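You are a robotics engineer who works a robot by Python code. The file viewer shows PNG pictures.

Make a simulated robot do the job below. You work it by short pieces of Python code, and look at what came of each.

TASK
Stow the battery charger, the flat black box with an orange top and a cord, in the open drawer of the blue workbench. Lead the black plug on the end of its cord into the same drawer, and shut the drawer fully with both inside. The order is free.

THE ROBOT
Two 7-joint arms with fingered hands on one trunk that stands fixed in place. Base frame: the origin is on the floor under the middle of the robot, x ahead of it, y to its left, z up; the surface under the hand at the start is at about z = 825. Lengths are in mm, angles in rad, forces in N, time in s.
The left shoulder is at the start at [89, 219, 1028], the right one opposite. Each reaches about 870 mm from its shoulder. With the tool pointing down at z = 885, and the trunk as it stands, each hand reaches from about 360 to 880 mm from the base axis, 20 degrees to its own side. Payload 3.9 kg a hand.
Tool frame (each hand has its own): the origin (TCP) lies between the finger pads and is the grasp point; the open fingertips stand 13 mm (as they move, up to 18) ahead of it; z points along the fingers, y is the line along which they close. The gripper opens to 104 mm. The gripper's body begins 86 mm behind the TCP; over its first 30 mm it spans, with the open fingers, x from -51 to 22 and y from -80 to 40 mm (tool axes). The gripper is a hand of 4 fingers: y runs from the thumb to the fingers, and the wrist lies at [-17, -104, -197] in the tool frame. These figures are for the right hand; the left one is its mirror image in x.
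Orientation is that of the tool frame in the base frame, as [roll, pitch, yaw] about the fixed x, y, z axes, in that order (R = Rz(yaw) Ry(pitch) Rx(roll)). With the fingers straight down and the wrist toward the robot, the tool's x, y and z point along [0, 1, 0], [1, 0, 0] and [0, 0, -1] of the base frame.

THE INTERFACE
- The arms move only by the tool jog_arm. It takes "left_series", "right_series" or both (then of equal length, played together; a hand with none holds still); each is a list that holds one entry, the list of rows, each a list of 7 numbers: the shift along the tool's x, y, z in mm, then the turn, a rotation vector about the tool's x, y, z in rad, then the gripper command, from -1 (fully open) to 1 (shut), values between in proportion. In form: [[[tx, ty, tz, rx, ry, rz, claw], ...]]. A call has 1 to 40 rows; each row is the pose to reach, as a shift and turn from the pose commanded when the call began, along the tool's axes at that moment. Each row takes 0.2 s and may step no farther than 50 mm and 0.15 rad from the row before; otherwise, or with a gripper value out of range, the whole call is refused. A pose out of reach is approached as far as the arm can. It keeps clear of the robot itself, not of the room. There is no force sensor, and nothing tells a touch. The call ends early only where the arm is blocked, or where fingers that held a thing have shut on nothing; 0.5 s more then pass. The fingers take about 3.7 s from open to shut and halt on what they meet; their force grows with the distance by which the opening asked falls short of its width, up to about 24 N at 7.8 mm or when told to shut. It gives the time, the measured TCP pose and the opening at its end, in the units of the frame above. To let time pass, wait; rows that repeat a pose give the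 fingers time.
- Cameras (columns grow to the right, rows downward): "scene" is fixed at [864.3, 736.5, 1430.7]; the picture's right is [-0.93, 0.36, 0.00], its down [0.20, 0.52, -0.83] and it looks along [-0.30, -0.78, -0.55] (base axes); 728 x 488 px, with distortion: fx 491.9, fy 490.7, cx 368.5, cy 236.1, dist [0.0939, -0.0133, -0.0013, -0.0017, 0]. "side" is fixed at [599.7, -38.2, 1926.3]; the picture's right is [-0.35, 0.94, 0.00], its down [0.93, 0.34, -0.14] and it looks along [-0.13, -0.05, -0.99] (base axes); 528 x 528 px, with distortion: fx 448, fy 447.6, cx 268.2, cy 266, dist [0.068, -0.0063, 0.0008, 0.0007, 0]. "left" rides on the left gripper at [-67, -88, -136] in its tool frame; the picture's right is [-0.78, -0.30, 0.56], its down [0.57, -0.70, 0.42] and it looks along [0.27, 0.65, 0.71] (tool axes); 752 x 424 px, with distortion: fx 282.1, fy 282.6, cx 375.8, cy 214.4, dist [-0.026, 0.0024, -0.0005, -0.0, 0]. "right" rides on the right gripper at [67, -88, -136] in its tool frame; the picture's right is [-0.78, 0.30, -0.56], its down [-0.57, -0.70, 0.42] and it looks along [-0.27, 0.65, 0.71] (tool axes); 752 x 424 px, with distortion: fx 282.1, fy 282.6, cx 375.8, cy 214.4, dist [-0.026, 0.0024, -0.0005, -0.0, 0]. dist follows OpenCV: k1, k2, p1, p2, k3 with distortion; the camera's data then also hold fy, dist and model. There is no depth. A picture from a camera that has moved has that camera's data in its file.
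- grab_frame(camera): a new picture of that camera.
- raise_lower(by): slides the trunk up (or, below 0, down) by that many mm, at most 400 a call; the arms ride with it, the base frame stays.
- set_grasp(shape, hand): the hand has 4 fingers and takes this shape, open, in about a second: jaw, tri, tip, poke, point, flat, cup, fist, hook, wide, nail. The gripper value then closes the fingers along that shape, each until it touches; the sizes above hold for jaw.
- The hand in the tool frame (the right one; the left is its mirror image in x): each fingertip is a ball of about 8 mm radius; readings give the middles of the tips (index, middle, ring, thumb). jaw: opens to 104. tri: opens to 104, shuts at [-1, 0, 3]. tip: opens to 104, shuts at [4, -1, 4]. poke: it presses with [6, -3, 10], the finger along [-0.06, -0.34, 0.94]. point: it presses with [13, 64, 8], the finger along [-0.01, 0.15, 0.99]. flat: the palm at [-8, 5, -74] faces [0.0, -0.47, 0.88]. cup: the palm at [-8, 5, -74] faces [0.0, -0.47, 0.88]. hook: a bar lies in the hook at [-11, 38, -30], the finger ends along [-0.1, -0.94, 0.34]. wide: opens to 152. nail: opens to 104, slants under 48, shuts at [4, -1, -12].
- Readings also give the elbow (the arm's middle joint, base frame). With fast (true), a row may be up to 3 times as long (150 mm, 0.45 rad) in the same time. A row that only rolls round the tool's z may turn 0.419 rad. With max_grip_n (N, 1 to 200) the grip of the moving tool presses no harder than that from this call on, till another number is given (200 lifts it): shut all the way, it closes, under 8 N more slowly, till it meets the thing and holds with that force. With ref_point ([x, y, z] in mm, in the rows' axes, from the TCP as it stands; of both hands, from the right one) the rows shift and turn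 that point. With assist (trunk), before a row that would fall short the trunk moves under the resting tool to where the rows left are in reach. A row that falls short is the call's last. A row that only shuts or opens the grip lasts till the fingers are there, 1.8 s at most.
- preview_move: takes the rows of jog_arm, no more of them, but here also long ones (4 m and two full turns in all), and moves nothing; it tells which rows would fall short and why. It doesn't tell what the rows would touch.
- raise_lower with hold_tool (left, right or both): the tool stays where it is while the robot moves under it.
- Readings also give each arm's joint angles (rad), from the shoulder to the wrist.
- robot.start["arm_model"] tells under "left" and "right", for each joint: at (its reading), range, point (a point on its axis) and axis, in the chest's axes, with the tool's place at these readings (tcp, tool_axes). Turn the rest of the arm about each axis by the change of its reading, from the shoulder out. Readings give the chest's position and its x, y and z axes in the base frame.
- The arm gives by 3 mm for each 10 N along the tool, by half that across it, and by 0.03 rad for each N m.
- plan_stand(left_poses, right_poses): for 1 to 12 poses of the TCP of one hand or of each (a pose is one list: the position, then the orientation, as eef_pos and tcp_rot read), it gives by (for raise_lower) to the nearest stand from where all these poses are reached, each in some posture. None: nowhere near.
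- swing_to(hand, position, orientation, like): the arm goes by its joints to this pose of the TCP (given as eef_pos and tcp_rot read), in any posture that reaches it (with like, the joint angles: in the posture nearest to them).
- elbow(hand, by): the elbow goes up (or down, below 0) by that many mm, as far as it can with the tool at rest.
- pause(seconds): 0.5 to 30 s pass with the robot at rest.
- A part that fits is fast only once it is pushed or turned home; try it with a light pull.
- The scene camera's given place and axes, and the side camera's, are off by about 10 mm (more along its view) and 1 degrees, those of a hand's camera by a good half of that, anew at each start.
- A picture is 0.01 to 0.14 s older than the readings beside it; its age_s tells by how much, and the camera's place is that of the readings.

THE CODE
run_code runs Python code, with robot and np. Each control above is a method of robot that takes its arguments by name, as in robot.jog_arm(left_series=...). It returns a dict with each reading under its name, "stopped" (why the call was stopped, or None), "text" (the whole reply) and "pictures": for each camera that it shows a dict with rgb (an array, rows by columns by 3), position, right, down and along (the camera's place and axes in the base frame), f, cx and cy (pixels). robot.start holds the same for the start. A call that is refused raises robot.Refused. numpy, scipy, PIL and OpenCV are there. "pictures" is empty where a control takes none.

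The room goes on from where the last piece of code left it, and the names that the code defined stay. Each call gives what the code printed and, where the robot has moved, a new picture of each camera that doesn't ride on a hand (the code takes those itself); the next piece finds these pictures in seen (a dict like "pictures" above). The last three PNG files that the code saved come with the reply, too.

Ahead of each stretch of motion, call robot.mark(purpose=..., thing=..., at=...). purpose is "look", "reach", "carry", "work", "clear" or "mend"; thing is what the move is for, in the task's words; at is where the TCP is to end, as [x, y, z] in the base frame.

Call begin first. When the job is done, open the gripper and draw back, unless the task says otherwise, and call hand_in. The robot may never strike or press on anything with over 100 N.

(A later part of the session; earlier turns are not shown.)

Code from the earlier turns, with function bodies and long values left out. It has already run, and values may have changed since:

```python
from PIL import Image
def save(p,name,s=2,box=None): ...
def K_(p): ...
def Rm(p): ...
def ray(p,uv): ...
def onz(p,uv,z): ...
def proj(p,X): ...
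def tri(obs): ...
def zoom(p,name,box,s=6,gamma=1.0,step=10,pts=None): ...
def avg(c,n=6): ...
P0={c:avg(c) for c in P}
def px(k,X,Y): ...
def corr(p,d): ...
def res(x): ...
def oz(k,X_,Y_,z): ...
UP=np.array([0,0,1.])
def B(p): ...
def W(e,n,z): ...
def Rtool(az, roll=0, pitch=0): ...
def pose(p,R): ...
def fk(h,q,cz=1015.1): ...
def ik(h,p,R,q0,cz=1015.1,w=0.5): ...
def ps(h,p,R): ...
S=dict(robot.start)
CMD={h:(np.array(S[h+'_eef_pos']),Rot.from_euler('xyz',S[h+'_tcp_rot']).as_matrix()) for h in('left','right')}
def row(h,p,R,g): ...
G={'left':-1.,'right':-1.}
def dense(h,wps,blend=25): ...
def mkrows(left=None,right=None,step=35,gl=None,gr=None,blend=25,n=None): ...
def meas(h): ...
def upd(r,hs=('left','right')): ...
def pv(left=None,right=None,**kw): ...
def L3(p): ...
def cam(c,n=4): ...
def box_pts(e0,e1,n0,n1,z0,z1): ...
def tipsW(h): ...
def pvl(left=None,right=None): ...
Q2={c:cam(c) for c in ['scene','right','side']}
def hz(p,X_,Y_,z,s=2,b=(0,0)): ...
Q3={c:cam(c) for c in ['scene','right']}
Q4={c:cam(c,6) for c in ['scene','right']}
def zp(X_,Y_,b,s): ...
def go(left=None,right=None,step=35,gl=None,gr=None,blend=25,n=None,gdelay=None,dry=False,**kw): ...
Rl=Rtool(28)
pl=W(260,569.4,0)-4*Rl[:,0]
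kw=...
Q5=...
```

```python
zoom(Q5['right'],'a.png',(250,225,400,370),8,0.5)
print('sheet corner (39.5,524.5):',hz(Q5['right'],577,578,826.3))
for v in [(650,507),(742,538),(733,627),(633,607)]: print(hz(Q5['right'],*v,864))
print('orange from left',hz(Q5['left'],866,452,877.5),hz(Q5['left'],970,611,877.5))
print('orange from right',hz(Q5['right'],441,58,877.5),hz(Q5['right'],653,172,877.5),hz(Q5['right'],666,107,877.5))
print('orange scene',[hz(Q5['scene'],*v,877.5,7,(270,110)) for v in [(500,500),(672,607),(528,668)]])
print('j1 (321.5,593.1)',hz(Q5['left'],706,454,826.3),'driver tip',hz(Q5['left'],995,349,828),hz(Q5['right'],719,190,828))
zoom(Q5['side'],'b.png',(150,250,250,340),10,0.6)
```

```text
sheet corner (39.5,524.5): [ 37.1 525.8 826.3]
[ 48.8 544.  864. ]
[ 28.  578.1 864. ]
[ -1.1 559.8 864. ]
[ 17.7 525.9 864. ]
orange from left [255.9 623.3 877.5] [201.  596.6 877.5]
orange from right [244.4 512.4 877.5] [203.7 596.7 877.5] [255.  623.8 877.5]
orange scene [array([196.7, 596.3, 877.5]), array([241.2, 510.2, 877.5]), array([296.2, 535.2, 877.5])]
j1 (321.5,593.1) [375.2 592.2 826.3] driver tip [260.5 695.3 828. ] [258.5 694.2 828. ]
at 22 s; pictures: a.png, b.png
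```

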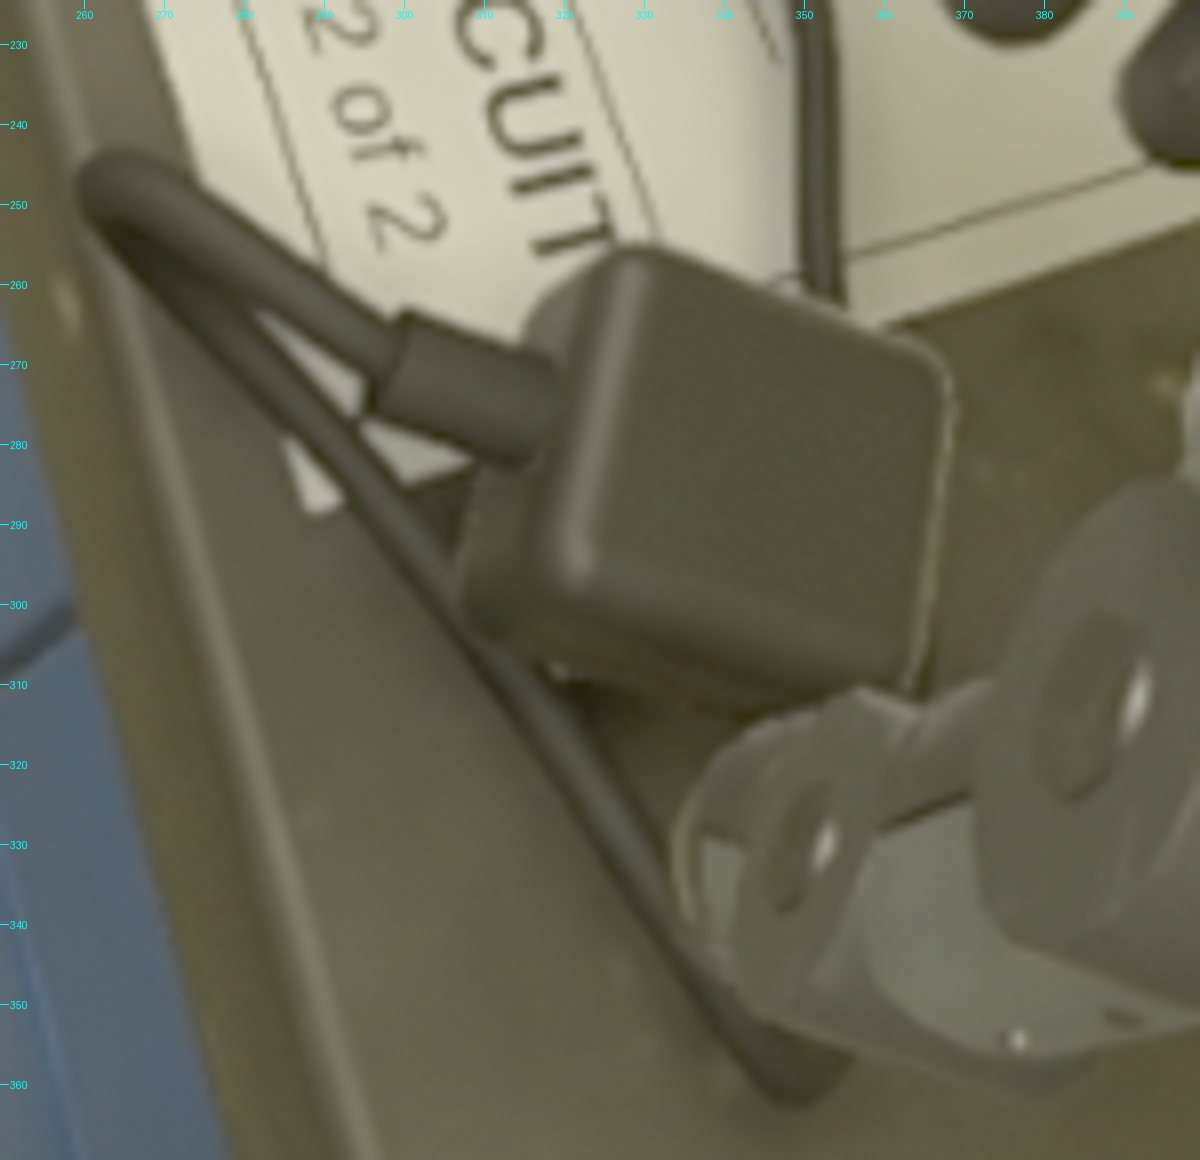

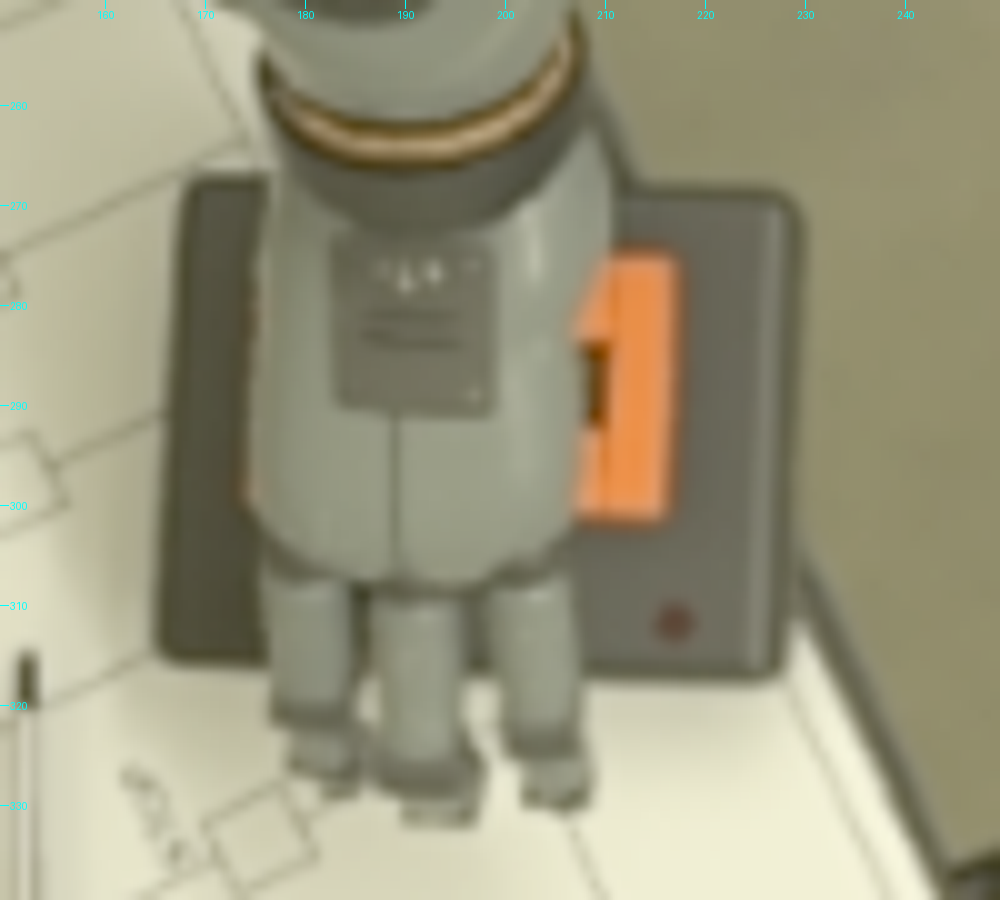

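```python
Rl=Rtool(26); Rr=Rtool(44); pr=W(23,554,858.5)+3*Rr[:,0]
kw=dict(left=[(W(259,574,854),Rl)],right=[(pr,Rr)],step=14)
if go(**kw,dry=True):
    robot.mark(purpose='reach',thing='black plug',at=L3(pr))
    go(**kw)
    go(left=[CMD['left']],right=[CMD['right']],gl=1,gr=1,n=1)
    Q6={c:cam(c,2) for c in ['scene','right','left']}
    zoom(Q6['right'],'a.png',(0,0,752,424),2,0.6,step=50,pts=proj(Q6['right'],tipsW('right')))
    zoom(Q6['left'],'c.png',(0,0,752,424),2,0.7,step=50,pts=proj(Q6['left'],tipsW('left')))
    zoom(Q6['scene'],'b.png',(270,110,430,240),7,0.6,pts=proj(Q6['scene'],np.r_[tipsW('right'),tipsW('left')]))
```

```text
5 rows: every row is in reach
t 23.7 stopped None chest z 1013.2
left [258.9 574.5 854.4] err [-0.1  0.5  0.4] 0.007 gap 136.3 q [1.742, -0.024, -1.395, 1.052, 1.07, -1.578, 1.773] elbow [ 309.3  189.4 1049.4]
   tips [[-13.4, 74.9, -7.7], [11.1, 76.4, -6.9], [36.4, 75.6, -10.2], [1.2, -78.5, -7.3]]
right [ 25.9 550.9 858.9] err [ 0.8 -1.   0.4] 0.006 gap 59.6 q [1.939, 2.416, -1.988, 2.26, -1.613, 0.925, -2.93] elbow [-358.7  318.9 1062.2]
   tips [[10.1, 37.3, 3.7], [-11.3, 38.0, 4.3], [-33.3, 37.5, -0.1], [-0.3, -39.0, 2.1]]
t 25.9 stopped None chest z 1013.2
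left [260.3 574.7 854.8] err [1.3 0.7 0.8] 0.009 gap 124.9 q [1.742, -0.024, -1.398, 1.054, 1.066, -1.58, 1.778] elbow [ 307.2  189.2 1050.3]
   tips [[-13.3, 64.9, -2.1], [10.2, 61.9, 0.9], [34.2, 63.3, -2.1], [-0.7, -72.0, -5.2]]
right [ 25.9 551.8 857.9] err [ 0.8  0.  -0.6] 0.007 gap 26.9 q [1.941, 2.416, -1.988, 2.26, -1.613, 0.923, -2.929] elbow [-359.8  321.5 1063. ]
   tips [[9.2, 19.9, 4.2], [-11.7, 23.1, 4.0], [-30.2, 15.1, -0.3], [-1.1, -25.1, 3.3]]
at 26 s; pictures: scene, side, a.png, c.png, b.png
```

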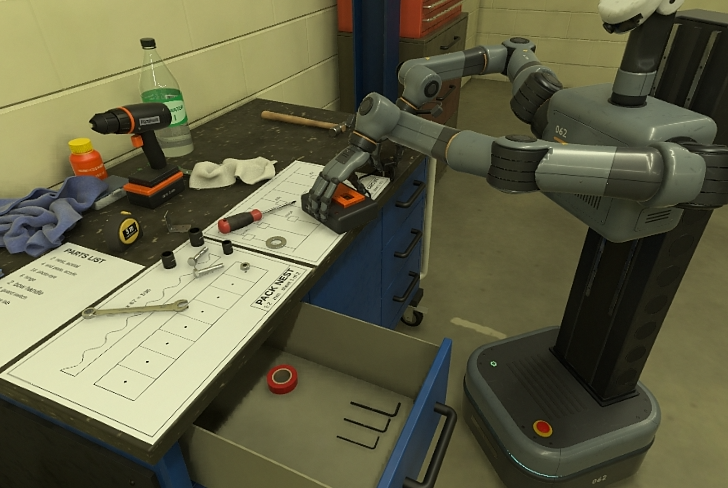

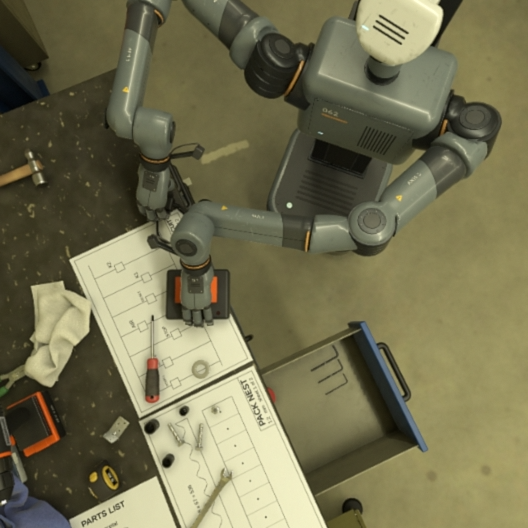

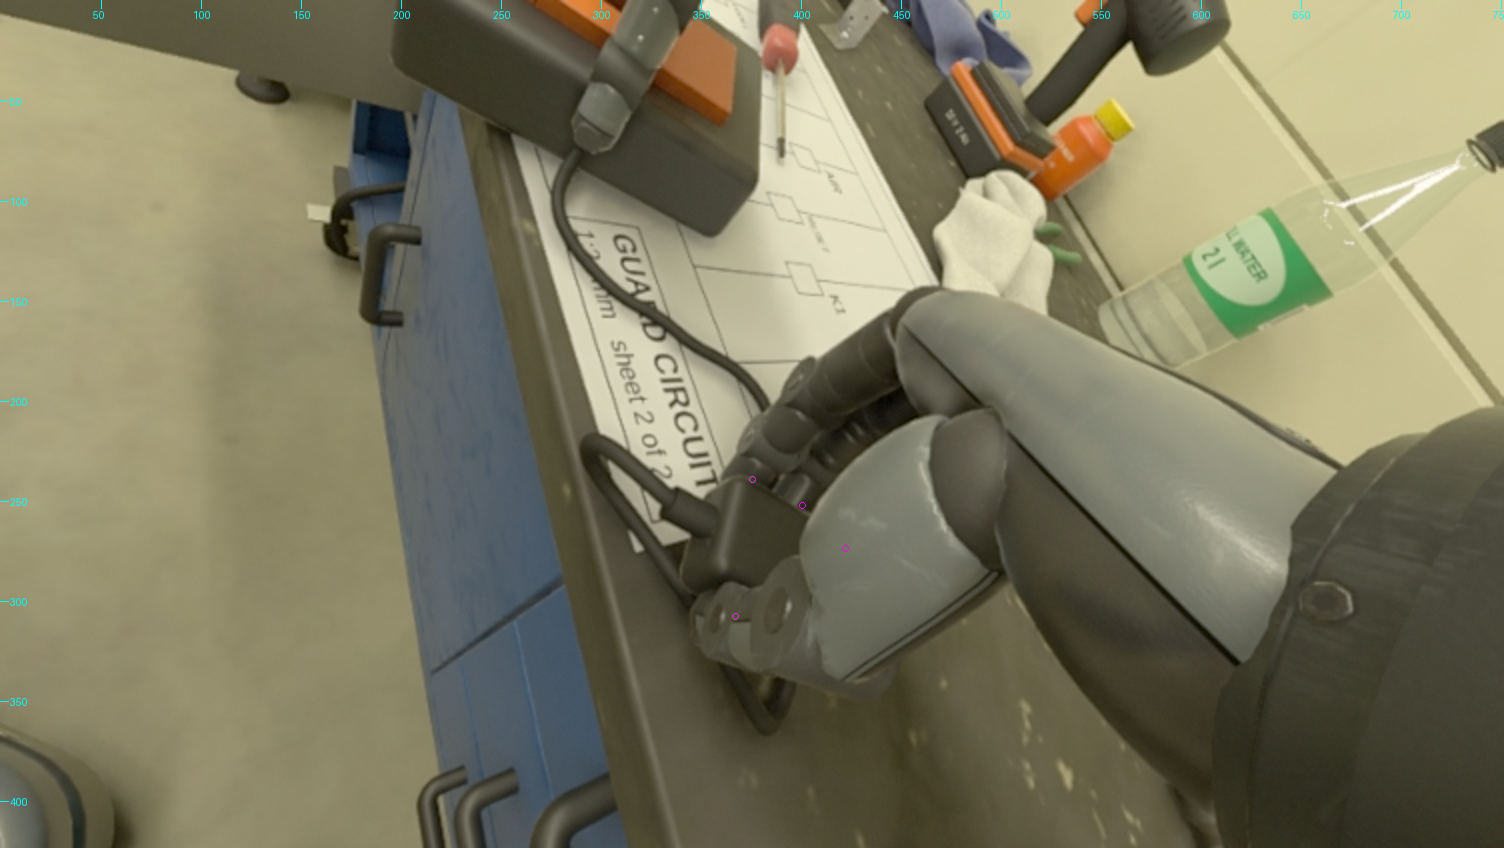

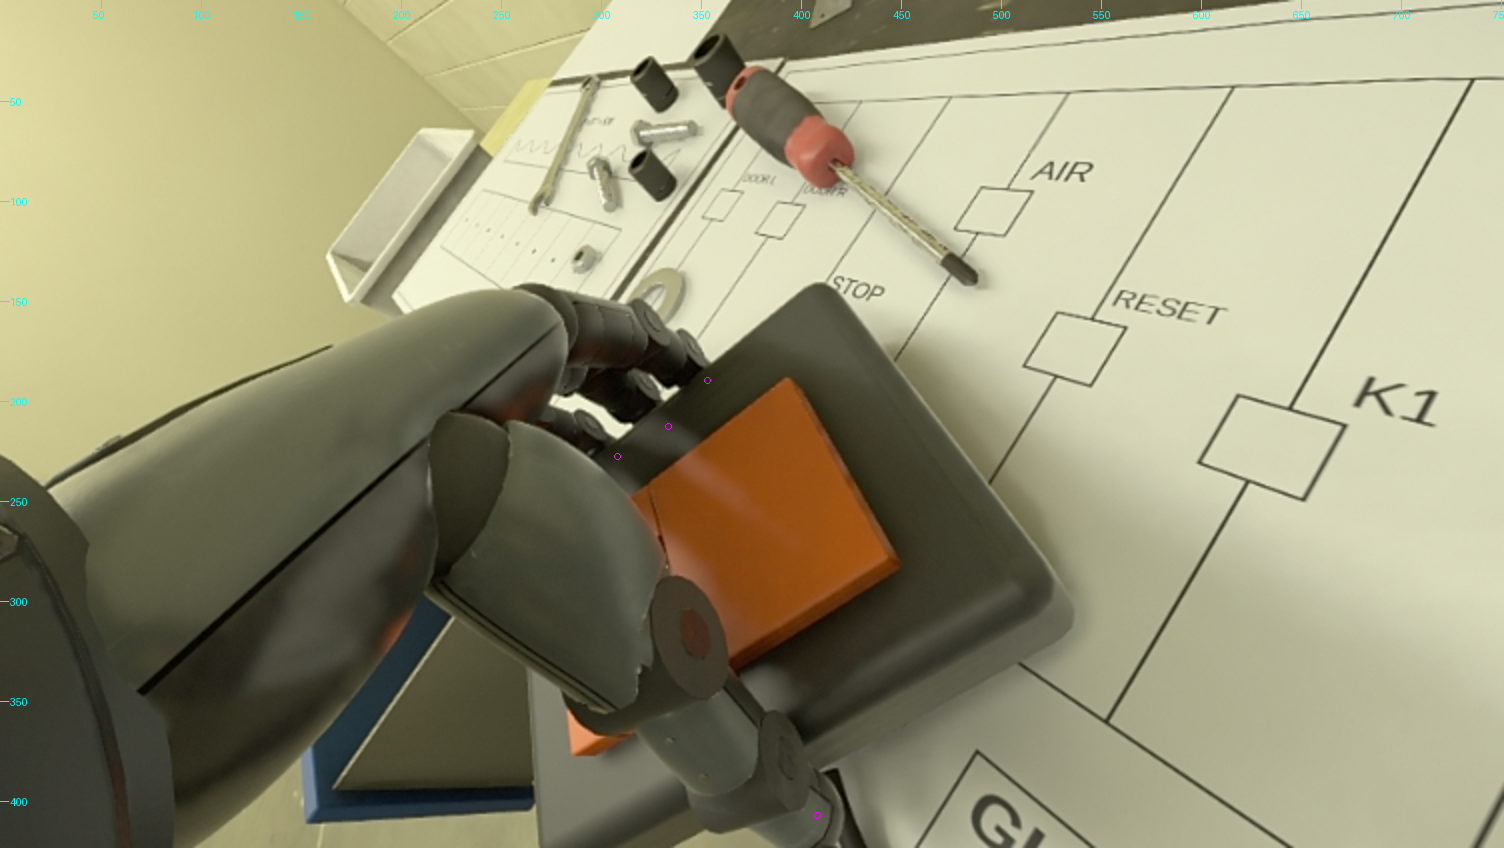

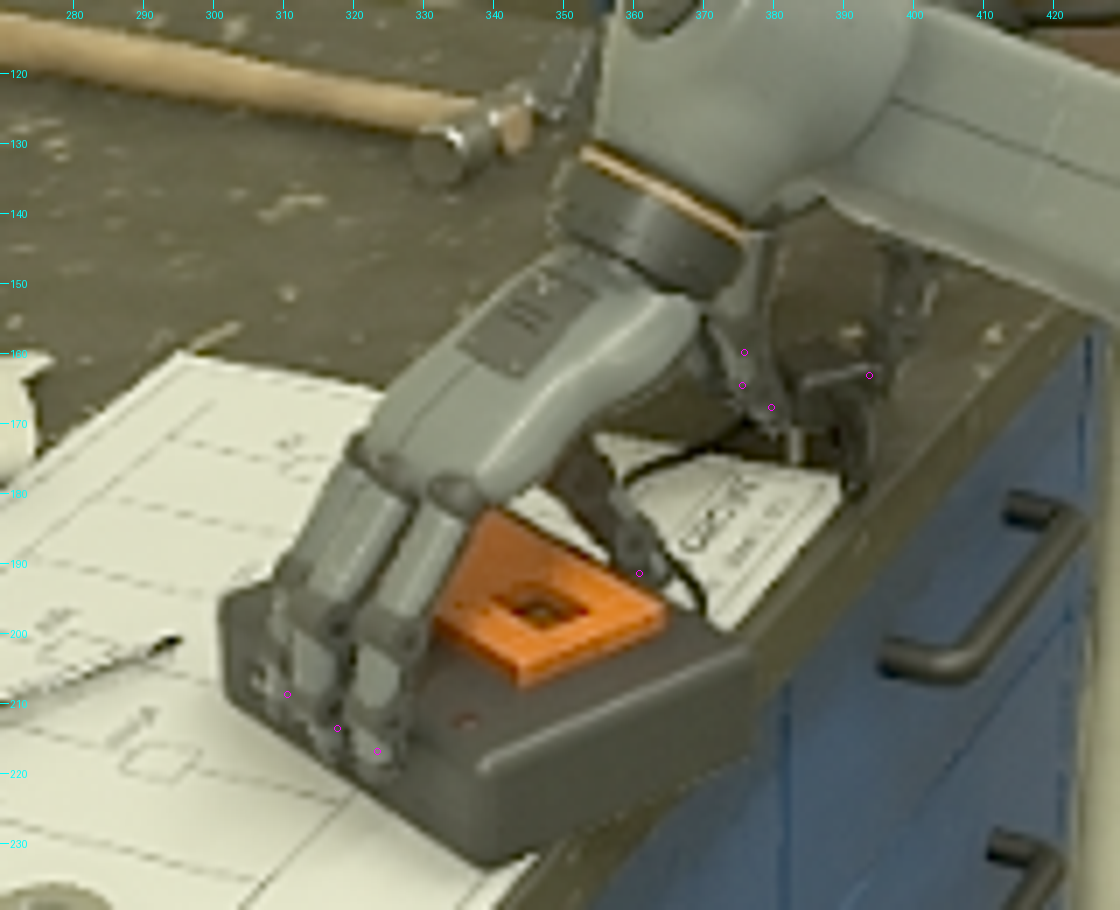

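```python
robot.mark(purpose='carry',thing='battery charger and its plug',at=L3(W(715,360,626)))
kw=dict(left=[(W(262,572,880),Rl),(W(285,562,925),Rtool(25))],right=[(pr+30*UP,Rtool(47)),(W(32,545,945),Rtool(52))],step=16)
if go(**kw,dry=True):
    go(**kw)
    Q7={c:cam(c,2) for c in ['scene','right','left']}
    zoom(Q7['right'],'a.png',(0,0,752,424),2,0.6,step=50,pts=proj(Q7['right'],tipsW('right')))
    zoom(Q7['left'],'c.png',(0,0,752,424),2,0.7,step=50,pts=proj(Q7['left'],tipsW('left')))
    zoom(Q7['scene'],'b.png',(270,100,430,230),7,0.6,pts=proj(Q7['scene'],np.r_[tipsW('right'),tipsW('left')]))
```

```text
8 rows: every row is in reach
t 28.0 stopped stopped in row 8 (left hand): the held thing left the tool; the commanded pose is now the measured one chest z 1013.9
t: 28.0
left_eef_pos: [598.9, -195.1, 926.2]
left_tcp_rot: [-3.138, -0.001, 1.919]
left_finger_gap: 84.3
left_shape: wide
left_fingertips: [[-10.8, 47.0, 4.6], [11.2, 49.7, 3.5], [33.2, 54.8, 0.3], [0.1, -46.7, 3.6]]
left_joint angles: [1.805, 0.077, -1.293, 1.105, 1.101, -1.674, 1.696]
left_elbow: [356.4, 106.9, 1077.7]
right_eef_pos: [410.9, -360.9, 946.2]
right_tcp_rot: [3.142, -0.002, 1.457]
right_finger_gap: 25.8
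right_shape: wide
right_fingertips: [[9.2, 19.9, 4.2], [-11.7, 23.1, 4.0], [-30.2, 15.1, -0.3], [0.8, -24.7, 3.2]]
right_joint angles: [2.019, 2.361, -1.752, 2.244, -1.543, 1.199, -2.73]
right_elbow: [-8.0, -485.0, 1072.8]
left joints allow a turn about the tool's z of: [2.094, -0.175]
right joints allow a turn about the tool's z of: [0.698, -0.175]
trunk travel left (down, up): [-467.0, 473.0]
chest position: [-0.2, -0.7, 1013.9]
chest axes: [[1.0, 0.0, -0.0003], [0.0, 1.0, 0.0003], [0.0003, -0.0003, 1.0]]
stopped in row 8 (left hand): the held thing left the tool; the commanded pose is now the measured one
left [283.6 562.4 926.2] err [-1.4  0.4  1.2] 0.006 gap 84.3 q [1.805, 0.077, -1.293, 1.105, 1.101, -1.674, 1.696] elbow [ 327.   177.6 1077.7]
   tips [[-10.8, 47.0, 4.6], [11.2, 49.7, 3.5], [33.2, 54.8, 0.3], [0.1, -46.7, 3.6]]
right [ 33.5 545.9 946.2] err [1.5 0.9 1.2] 0.005 gap 25.8 q [2.019, 2.361, -1.752, 2.244, -1.543, 1.199, -2.73] elbow [-349.8  336.1 1072.8]
   tips [[9.2, 19.9, 4.2], [-11.7, 23.1, 4.0], [-30.2, 15.1, -0.3], [0.8, -24.7, 3.2]]
at 29 s; pictures: scene, side, a.png, c.png, b.png
```

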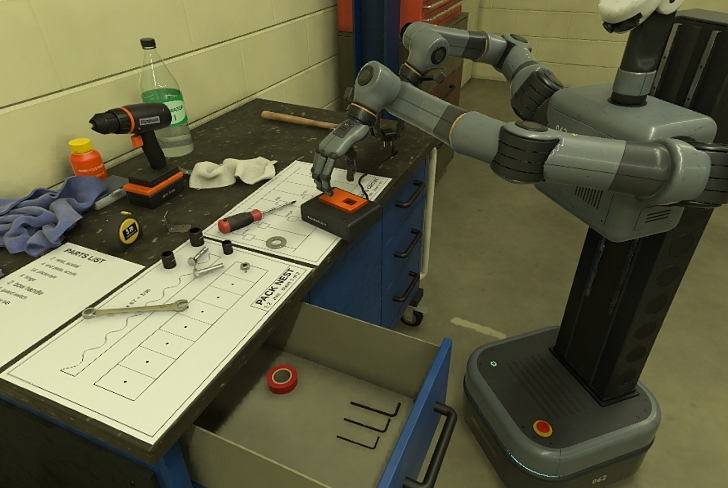

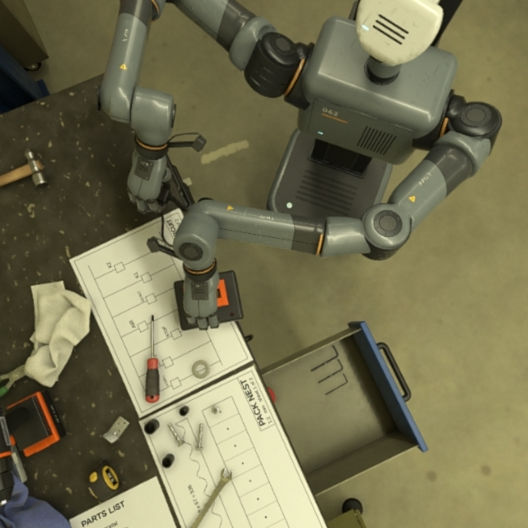

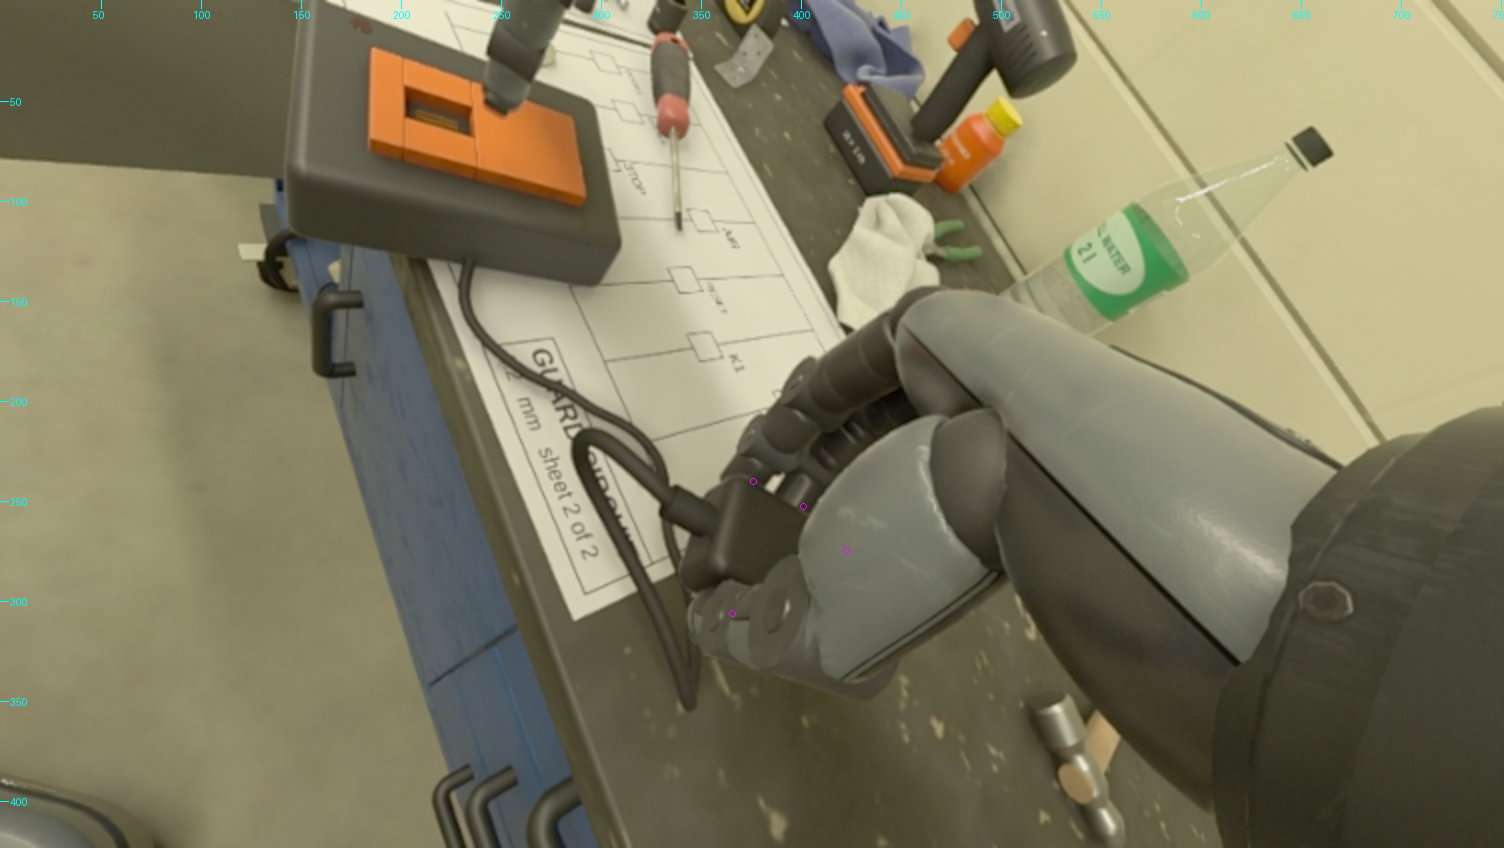

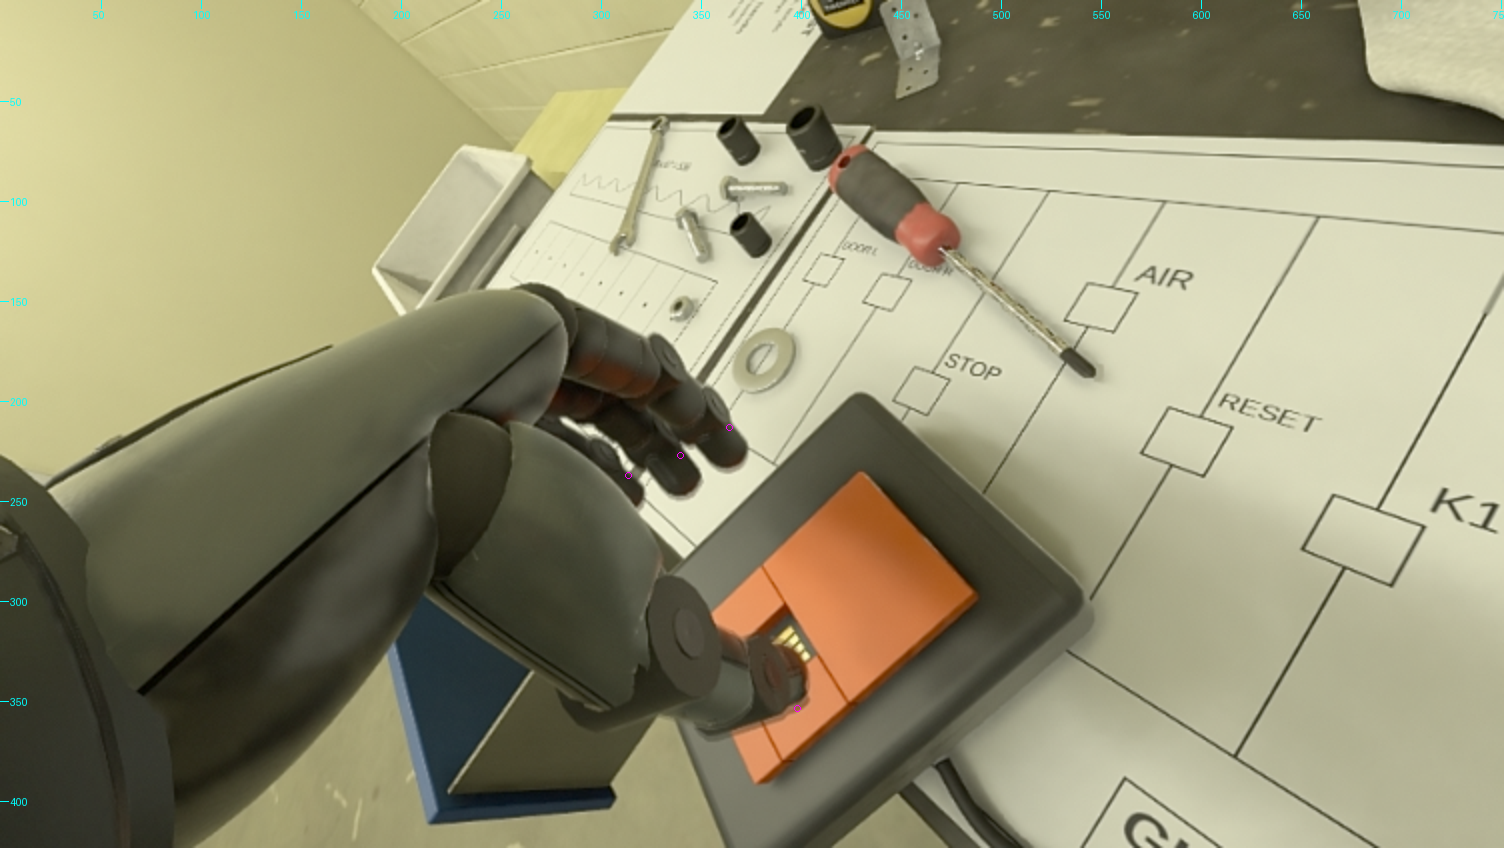

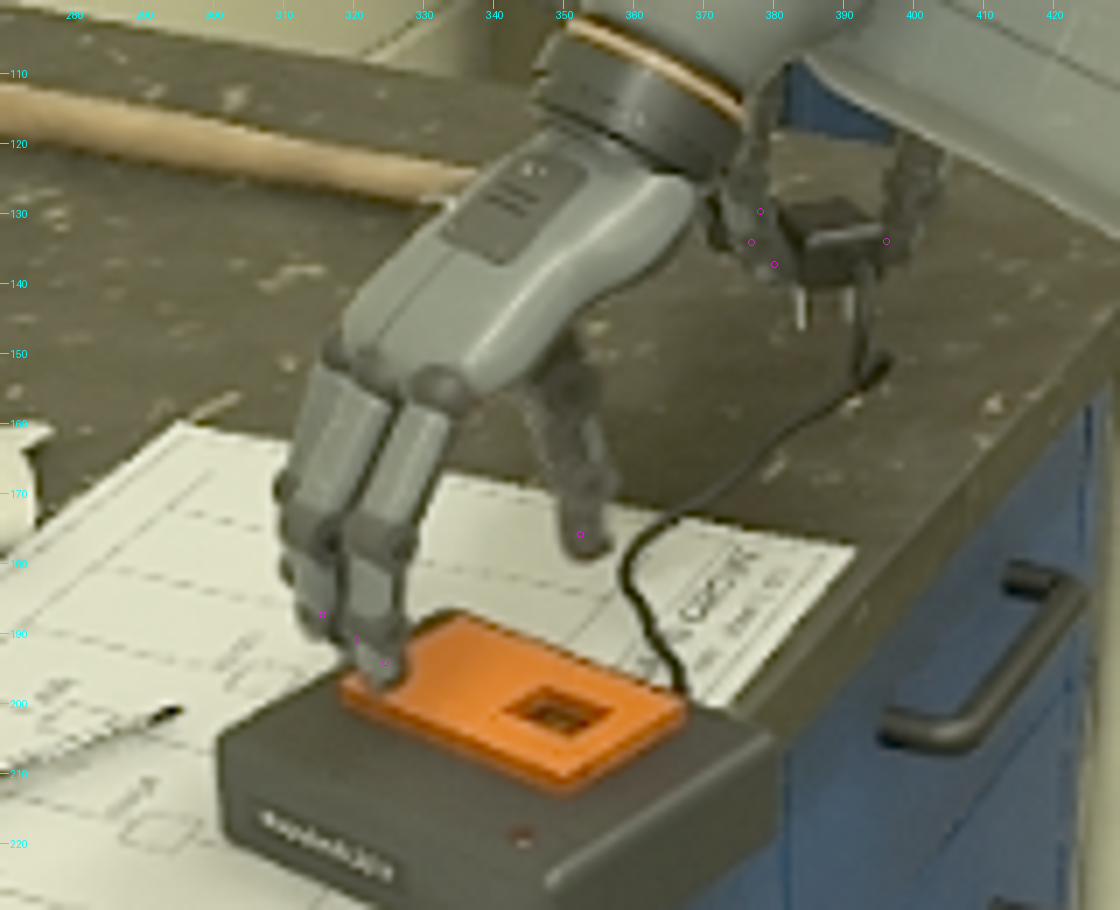

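```python
r=robot.grab_frame(camera='left'); print(r['text'])
S.update({k:v for k,v in r.items() if k!='pictures'})
CMD['left']=meas('left'); CMD['right']=meas('right')
Q8={c:cam(c,4) for c in ['scene','right','left','side']}
# right camera in its tool frame
T=dict(P0['right']); T.update(position=np.array([67.,-88,-136]),right=np.array([-0.776,0.296,-0.557]),down=np.array([-0.573,-0.701,0.424]),along=np.array([-0.266,0.648,0.714]))
def onx(uv,x):
    o,d=ray(T,(uv[0]/2-.5,uv[1]/2-.5)); return (o+d*(x-o[0])/d[0]).round(1)
for nm,mcp,ip,tip in [('-39',(776,627),(703,665),(-39,2.1)),('-60',(769,615),(689,688),(-59.7,1.5)),('-71',(766,622),(683,738),(-71,-3.7)),('-77',(765,620),(679,738),(-77.3,-8)),('-83',(763,627),(675,750),(-83,-12.8))]:
    a=onx(mcp,11);b=onx(ip,9); print(nm,a,b,'slant prox',np.degrees(np.arctan2(a[1]-b[1],b[2]-a[2])).round(),'dist',np.degrees(np.arctan2(b[1]-tip[0],tip[1]-b[2])).round())
ims=[]
for p in (P0['right'],Q3['right'],Q2['right']):
    zoom(p,'t.png',(295,270,415,424),4.5,0.6); ims.append(np.array(Image.open('t.png')))
Image.fromarray(np.hstack(ims)).save('a.png')
zoom(P0['scene'],'b.png',(290,0,430,110),8,0.7)
zoom(Q8['side'],'c.png',(150,250,270,350),9,0.6)
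print('orange from left',hz(Q7['left'],861,471,877.5),hz(Q7['left'],978,594,877.5),hz(Q7['left'],757,777,877.5))
print('orange from right',[hz(Q7['right'],*v,877.5) for v in [(373,47),(374,141),(586,194),(575,119)]])
```

```text
taken
-39 [ 11.  -41.4 -41.8] [  9.  -44.4 -11.2] slant prox 6.0 dist -22.0
-60 [ 11.  -38.  -37.7] [  9.  -49.6  -8.3] slant prox 22.0 dist 46.0
-71 [ 11.  -39.5 -37.4] [  9.  -61.  -14.4] slant prox 43.0 dist 43.0
-77 [ 11.  -38.9 -36.7] [  9.  -61.  -12.5] slant prox 42.0 dist 75.0
-83 [ 11.  -40.5 -36.8] [  9.  -63.4 -12.6] slant prox 43.0 dist 91.0
orange from left [294.1 607.3 877.5] [234.5 593.3 877.5] [260.2 501.1 877.5]
orange from right [array([315.2, 513. , 877.5]), array([255.5, 499.3, 877.5]), array([235.9, 591.4, 877.5]), array([291. , 606.4, 877.5])]
at 31 s; pictures: a.png, b.png, c.png
```

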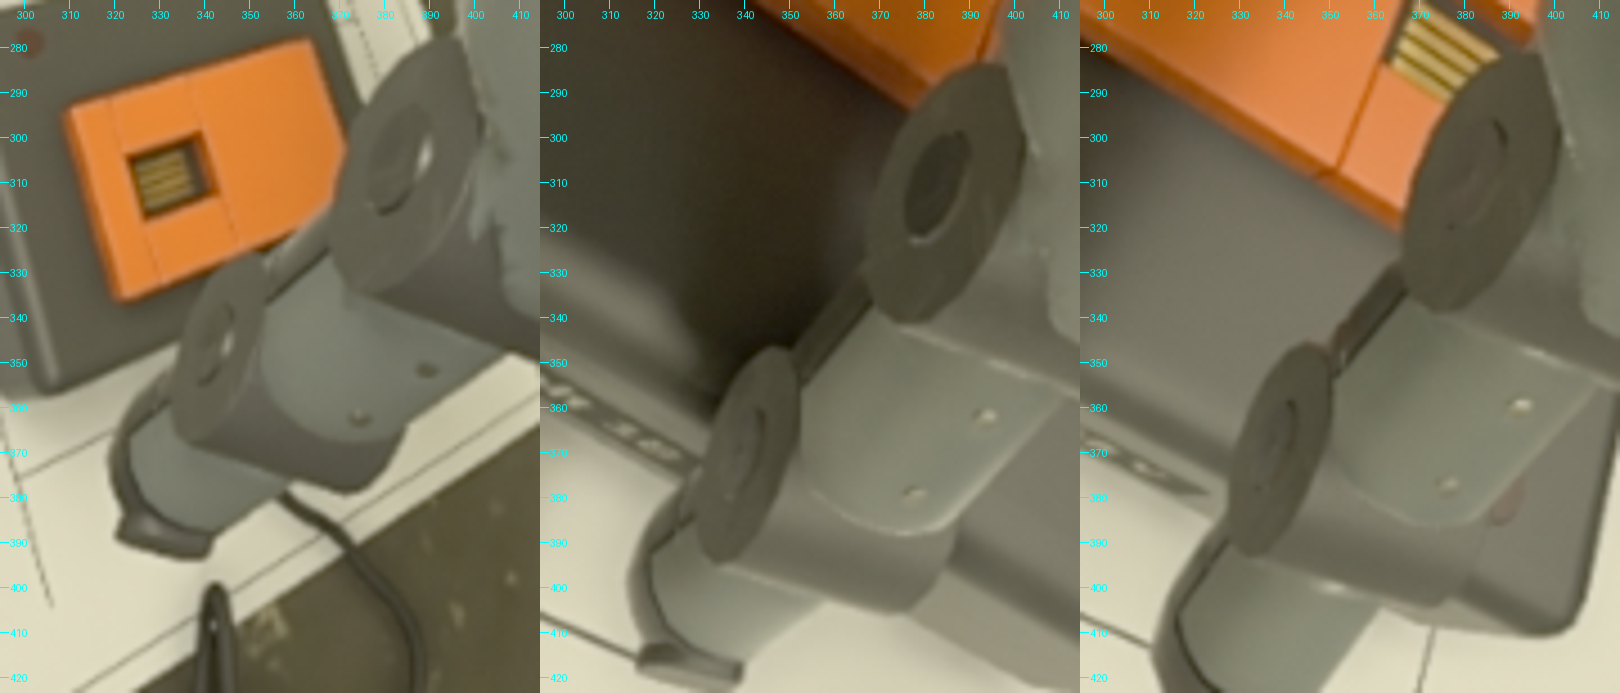

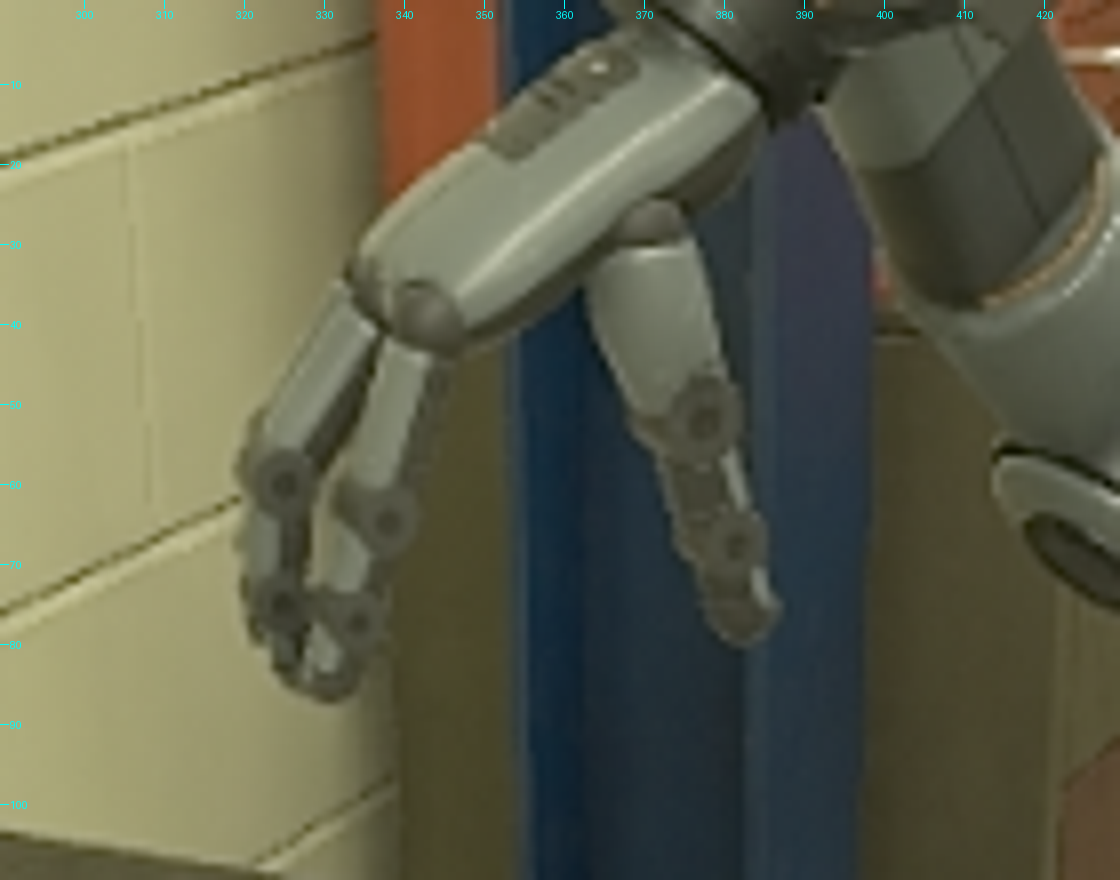

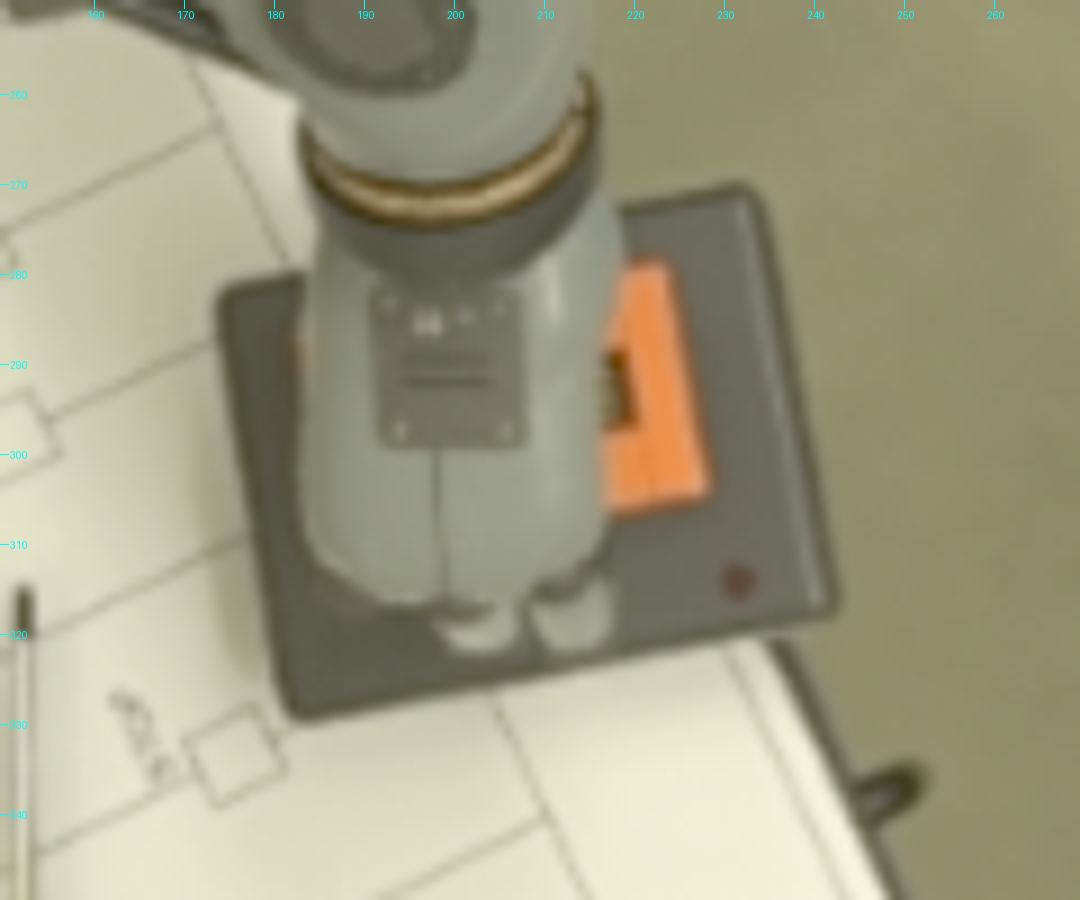

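```python
cs=np.array([onz(Q8['side'],zp(*v,(150,250),9),866) for v in [(213,292),(758,177),(849,616),(284,729)]]); print([B(c) for c in cs],B(cs.mean(0)))
for a,b in((0,3),(1,2)): d=B(cs[b]-cs[a]); print(np.degrees(np.arctan2(d[1],d[0])))
for a,b in((1,0),(2,3)): d=B(cs[b]-cs[a]); print(np.degrees(np.arctan2(d[1],d[0]))-90)
R0_=Rtool(14.5); Rl=Rtool(14.5,0,5.5); cc=W(286.5,554,0)
pl=cc-8*R0_[:,0]-11*R0_[:,1]
print(B(pl))
pvl(left=[(pl+5*R0_[:,1]+900*UP,Rl),(pl+856*UP,Rl),(pl+900*UP,Rl)])
robot.mark(purpose='mend',thing='battery charger',at=L3(pl+856*UP))
r=go(left=[(pl+5*R0_[:,1]+897*UP,Rl)],gl=-1,n=16)
Q9={c:cam(c,3) for c in ['scene','right','left']}
zoom(Q9['right'],'a.png',(100,0,400,170),5,0.6,step=50,pts=proj(Q9['right'],tipsW('left')))
zoom(Q9['left'],'c.png',(0,0,752,424),2,0.7,step=50,pts=proj(Q9['left'],tipsW('left')))
zoom(Q9['scene'],'b.png',(280,140,410,250),8,0.6,pts=proj(Q9['scene'],np.r_[tipsW('right'),tipsW('left')]))
```

```text
[array([211.7, 609.8, 866. ]), array([244.7, 467. , 866. ]), array([360.1, 493.4, 866. ]), array([324.2, 638.4, 866. ])] [285.2 552.2 866. ]
14.263701489624381
12.885786139883791
13.021005512000244
13.906004868861316
[273.8 559.    0. ]
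every row is in reach
t 34.1 stopped None chest z 1013.8
left [281.2 559.9 897.4] err [ 2.5 -0.4  0.4] 0.007 gap 151.3 q [1.782, -0.017, -1.276, 0.956, 1.147, -1.73, 1.806] elbow [ 306.3  187.5 1064.7]
   tips [[-14.5, 81.9, -14.5], [11.3, 84.0, -13.0], [37.3, 84.3, -16.2], [0.2, -83.6, -14.4]]
at 34 s; pictures: scene, side, a.png, c.png, b.png
```

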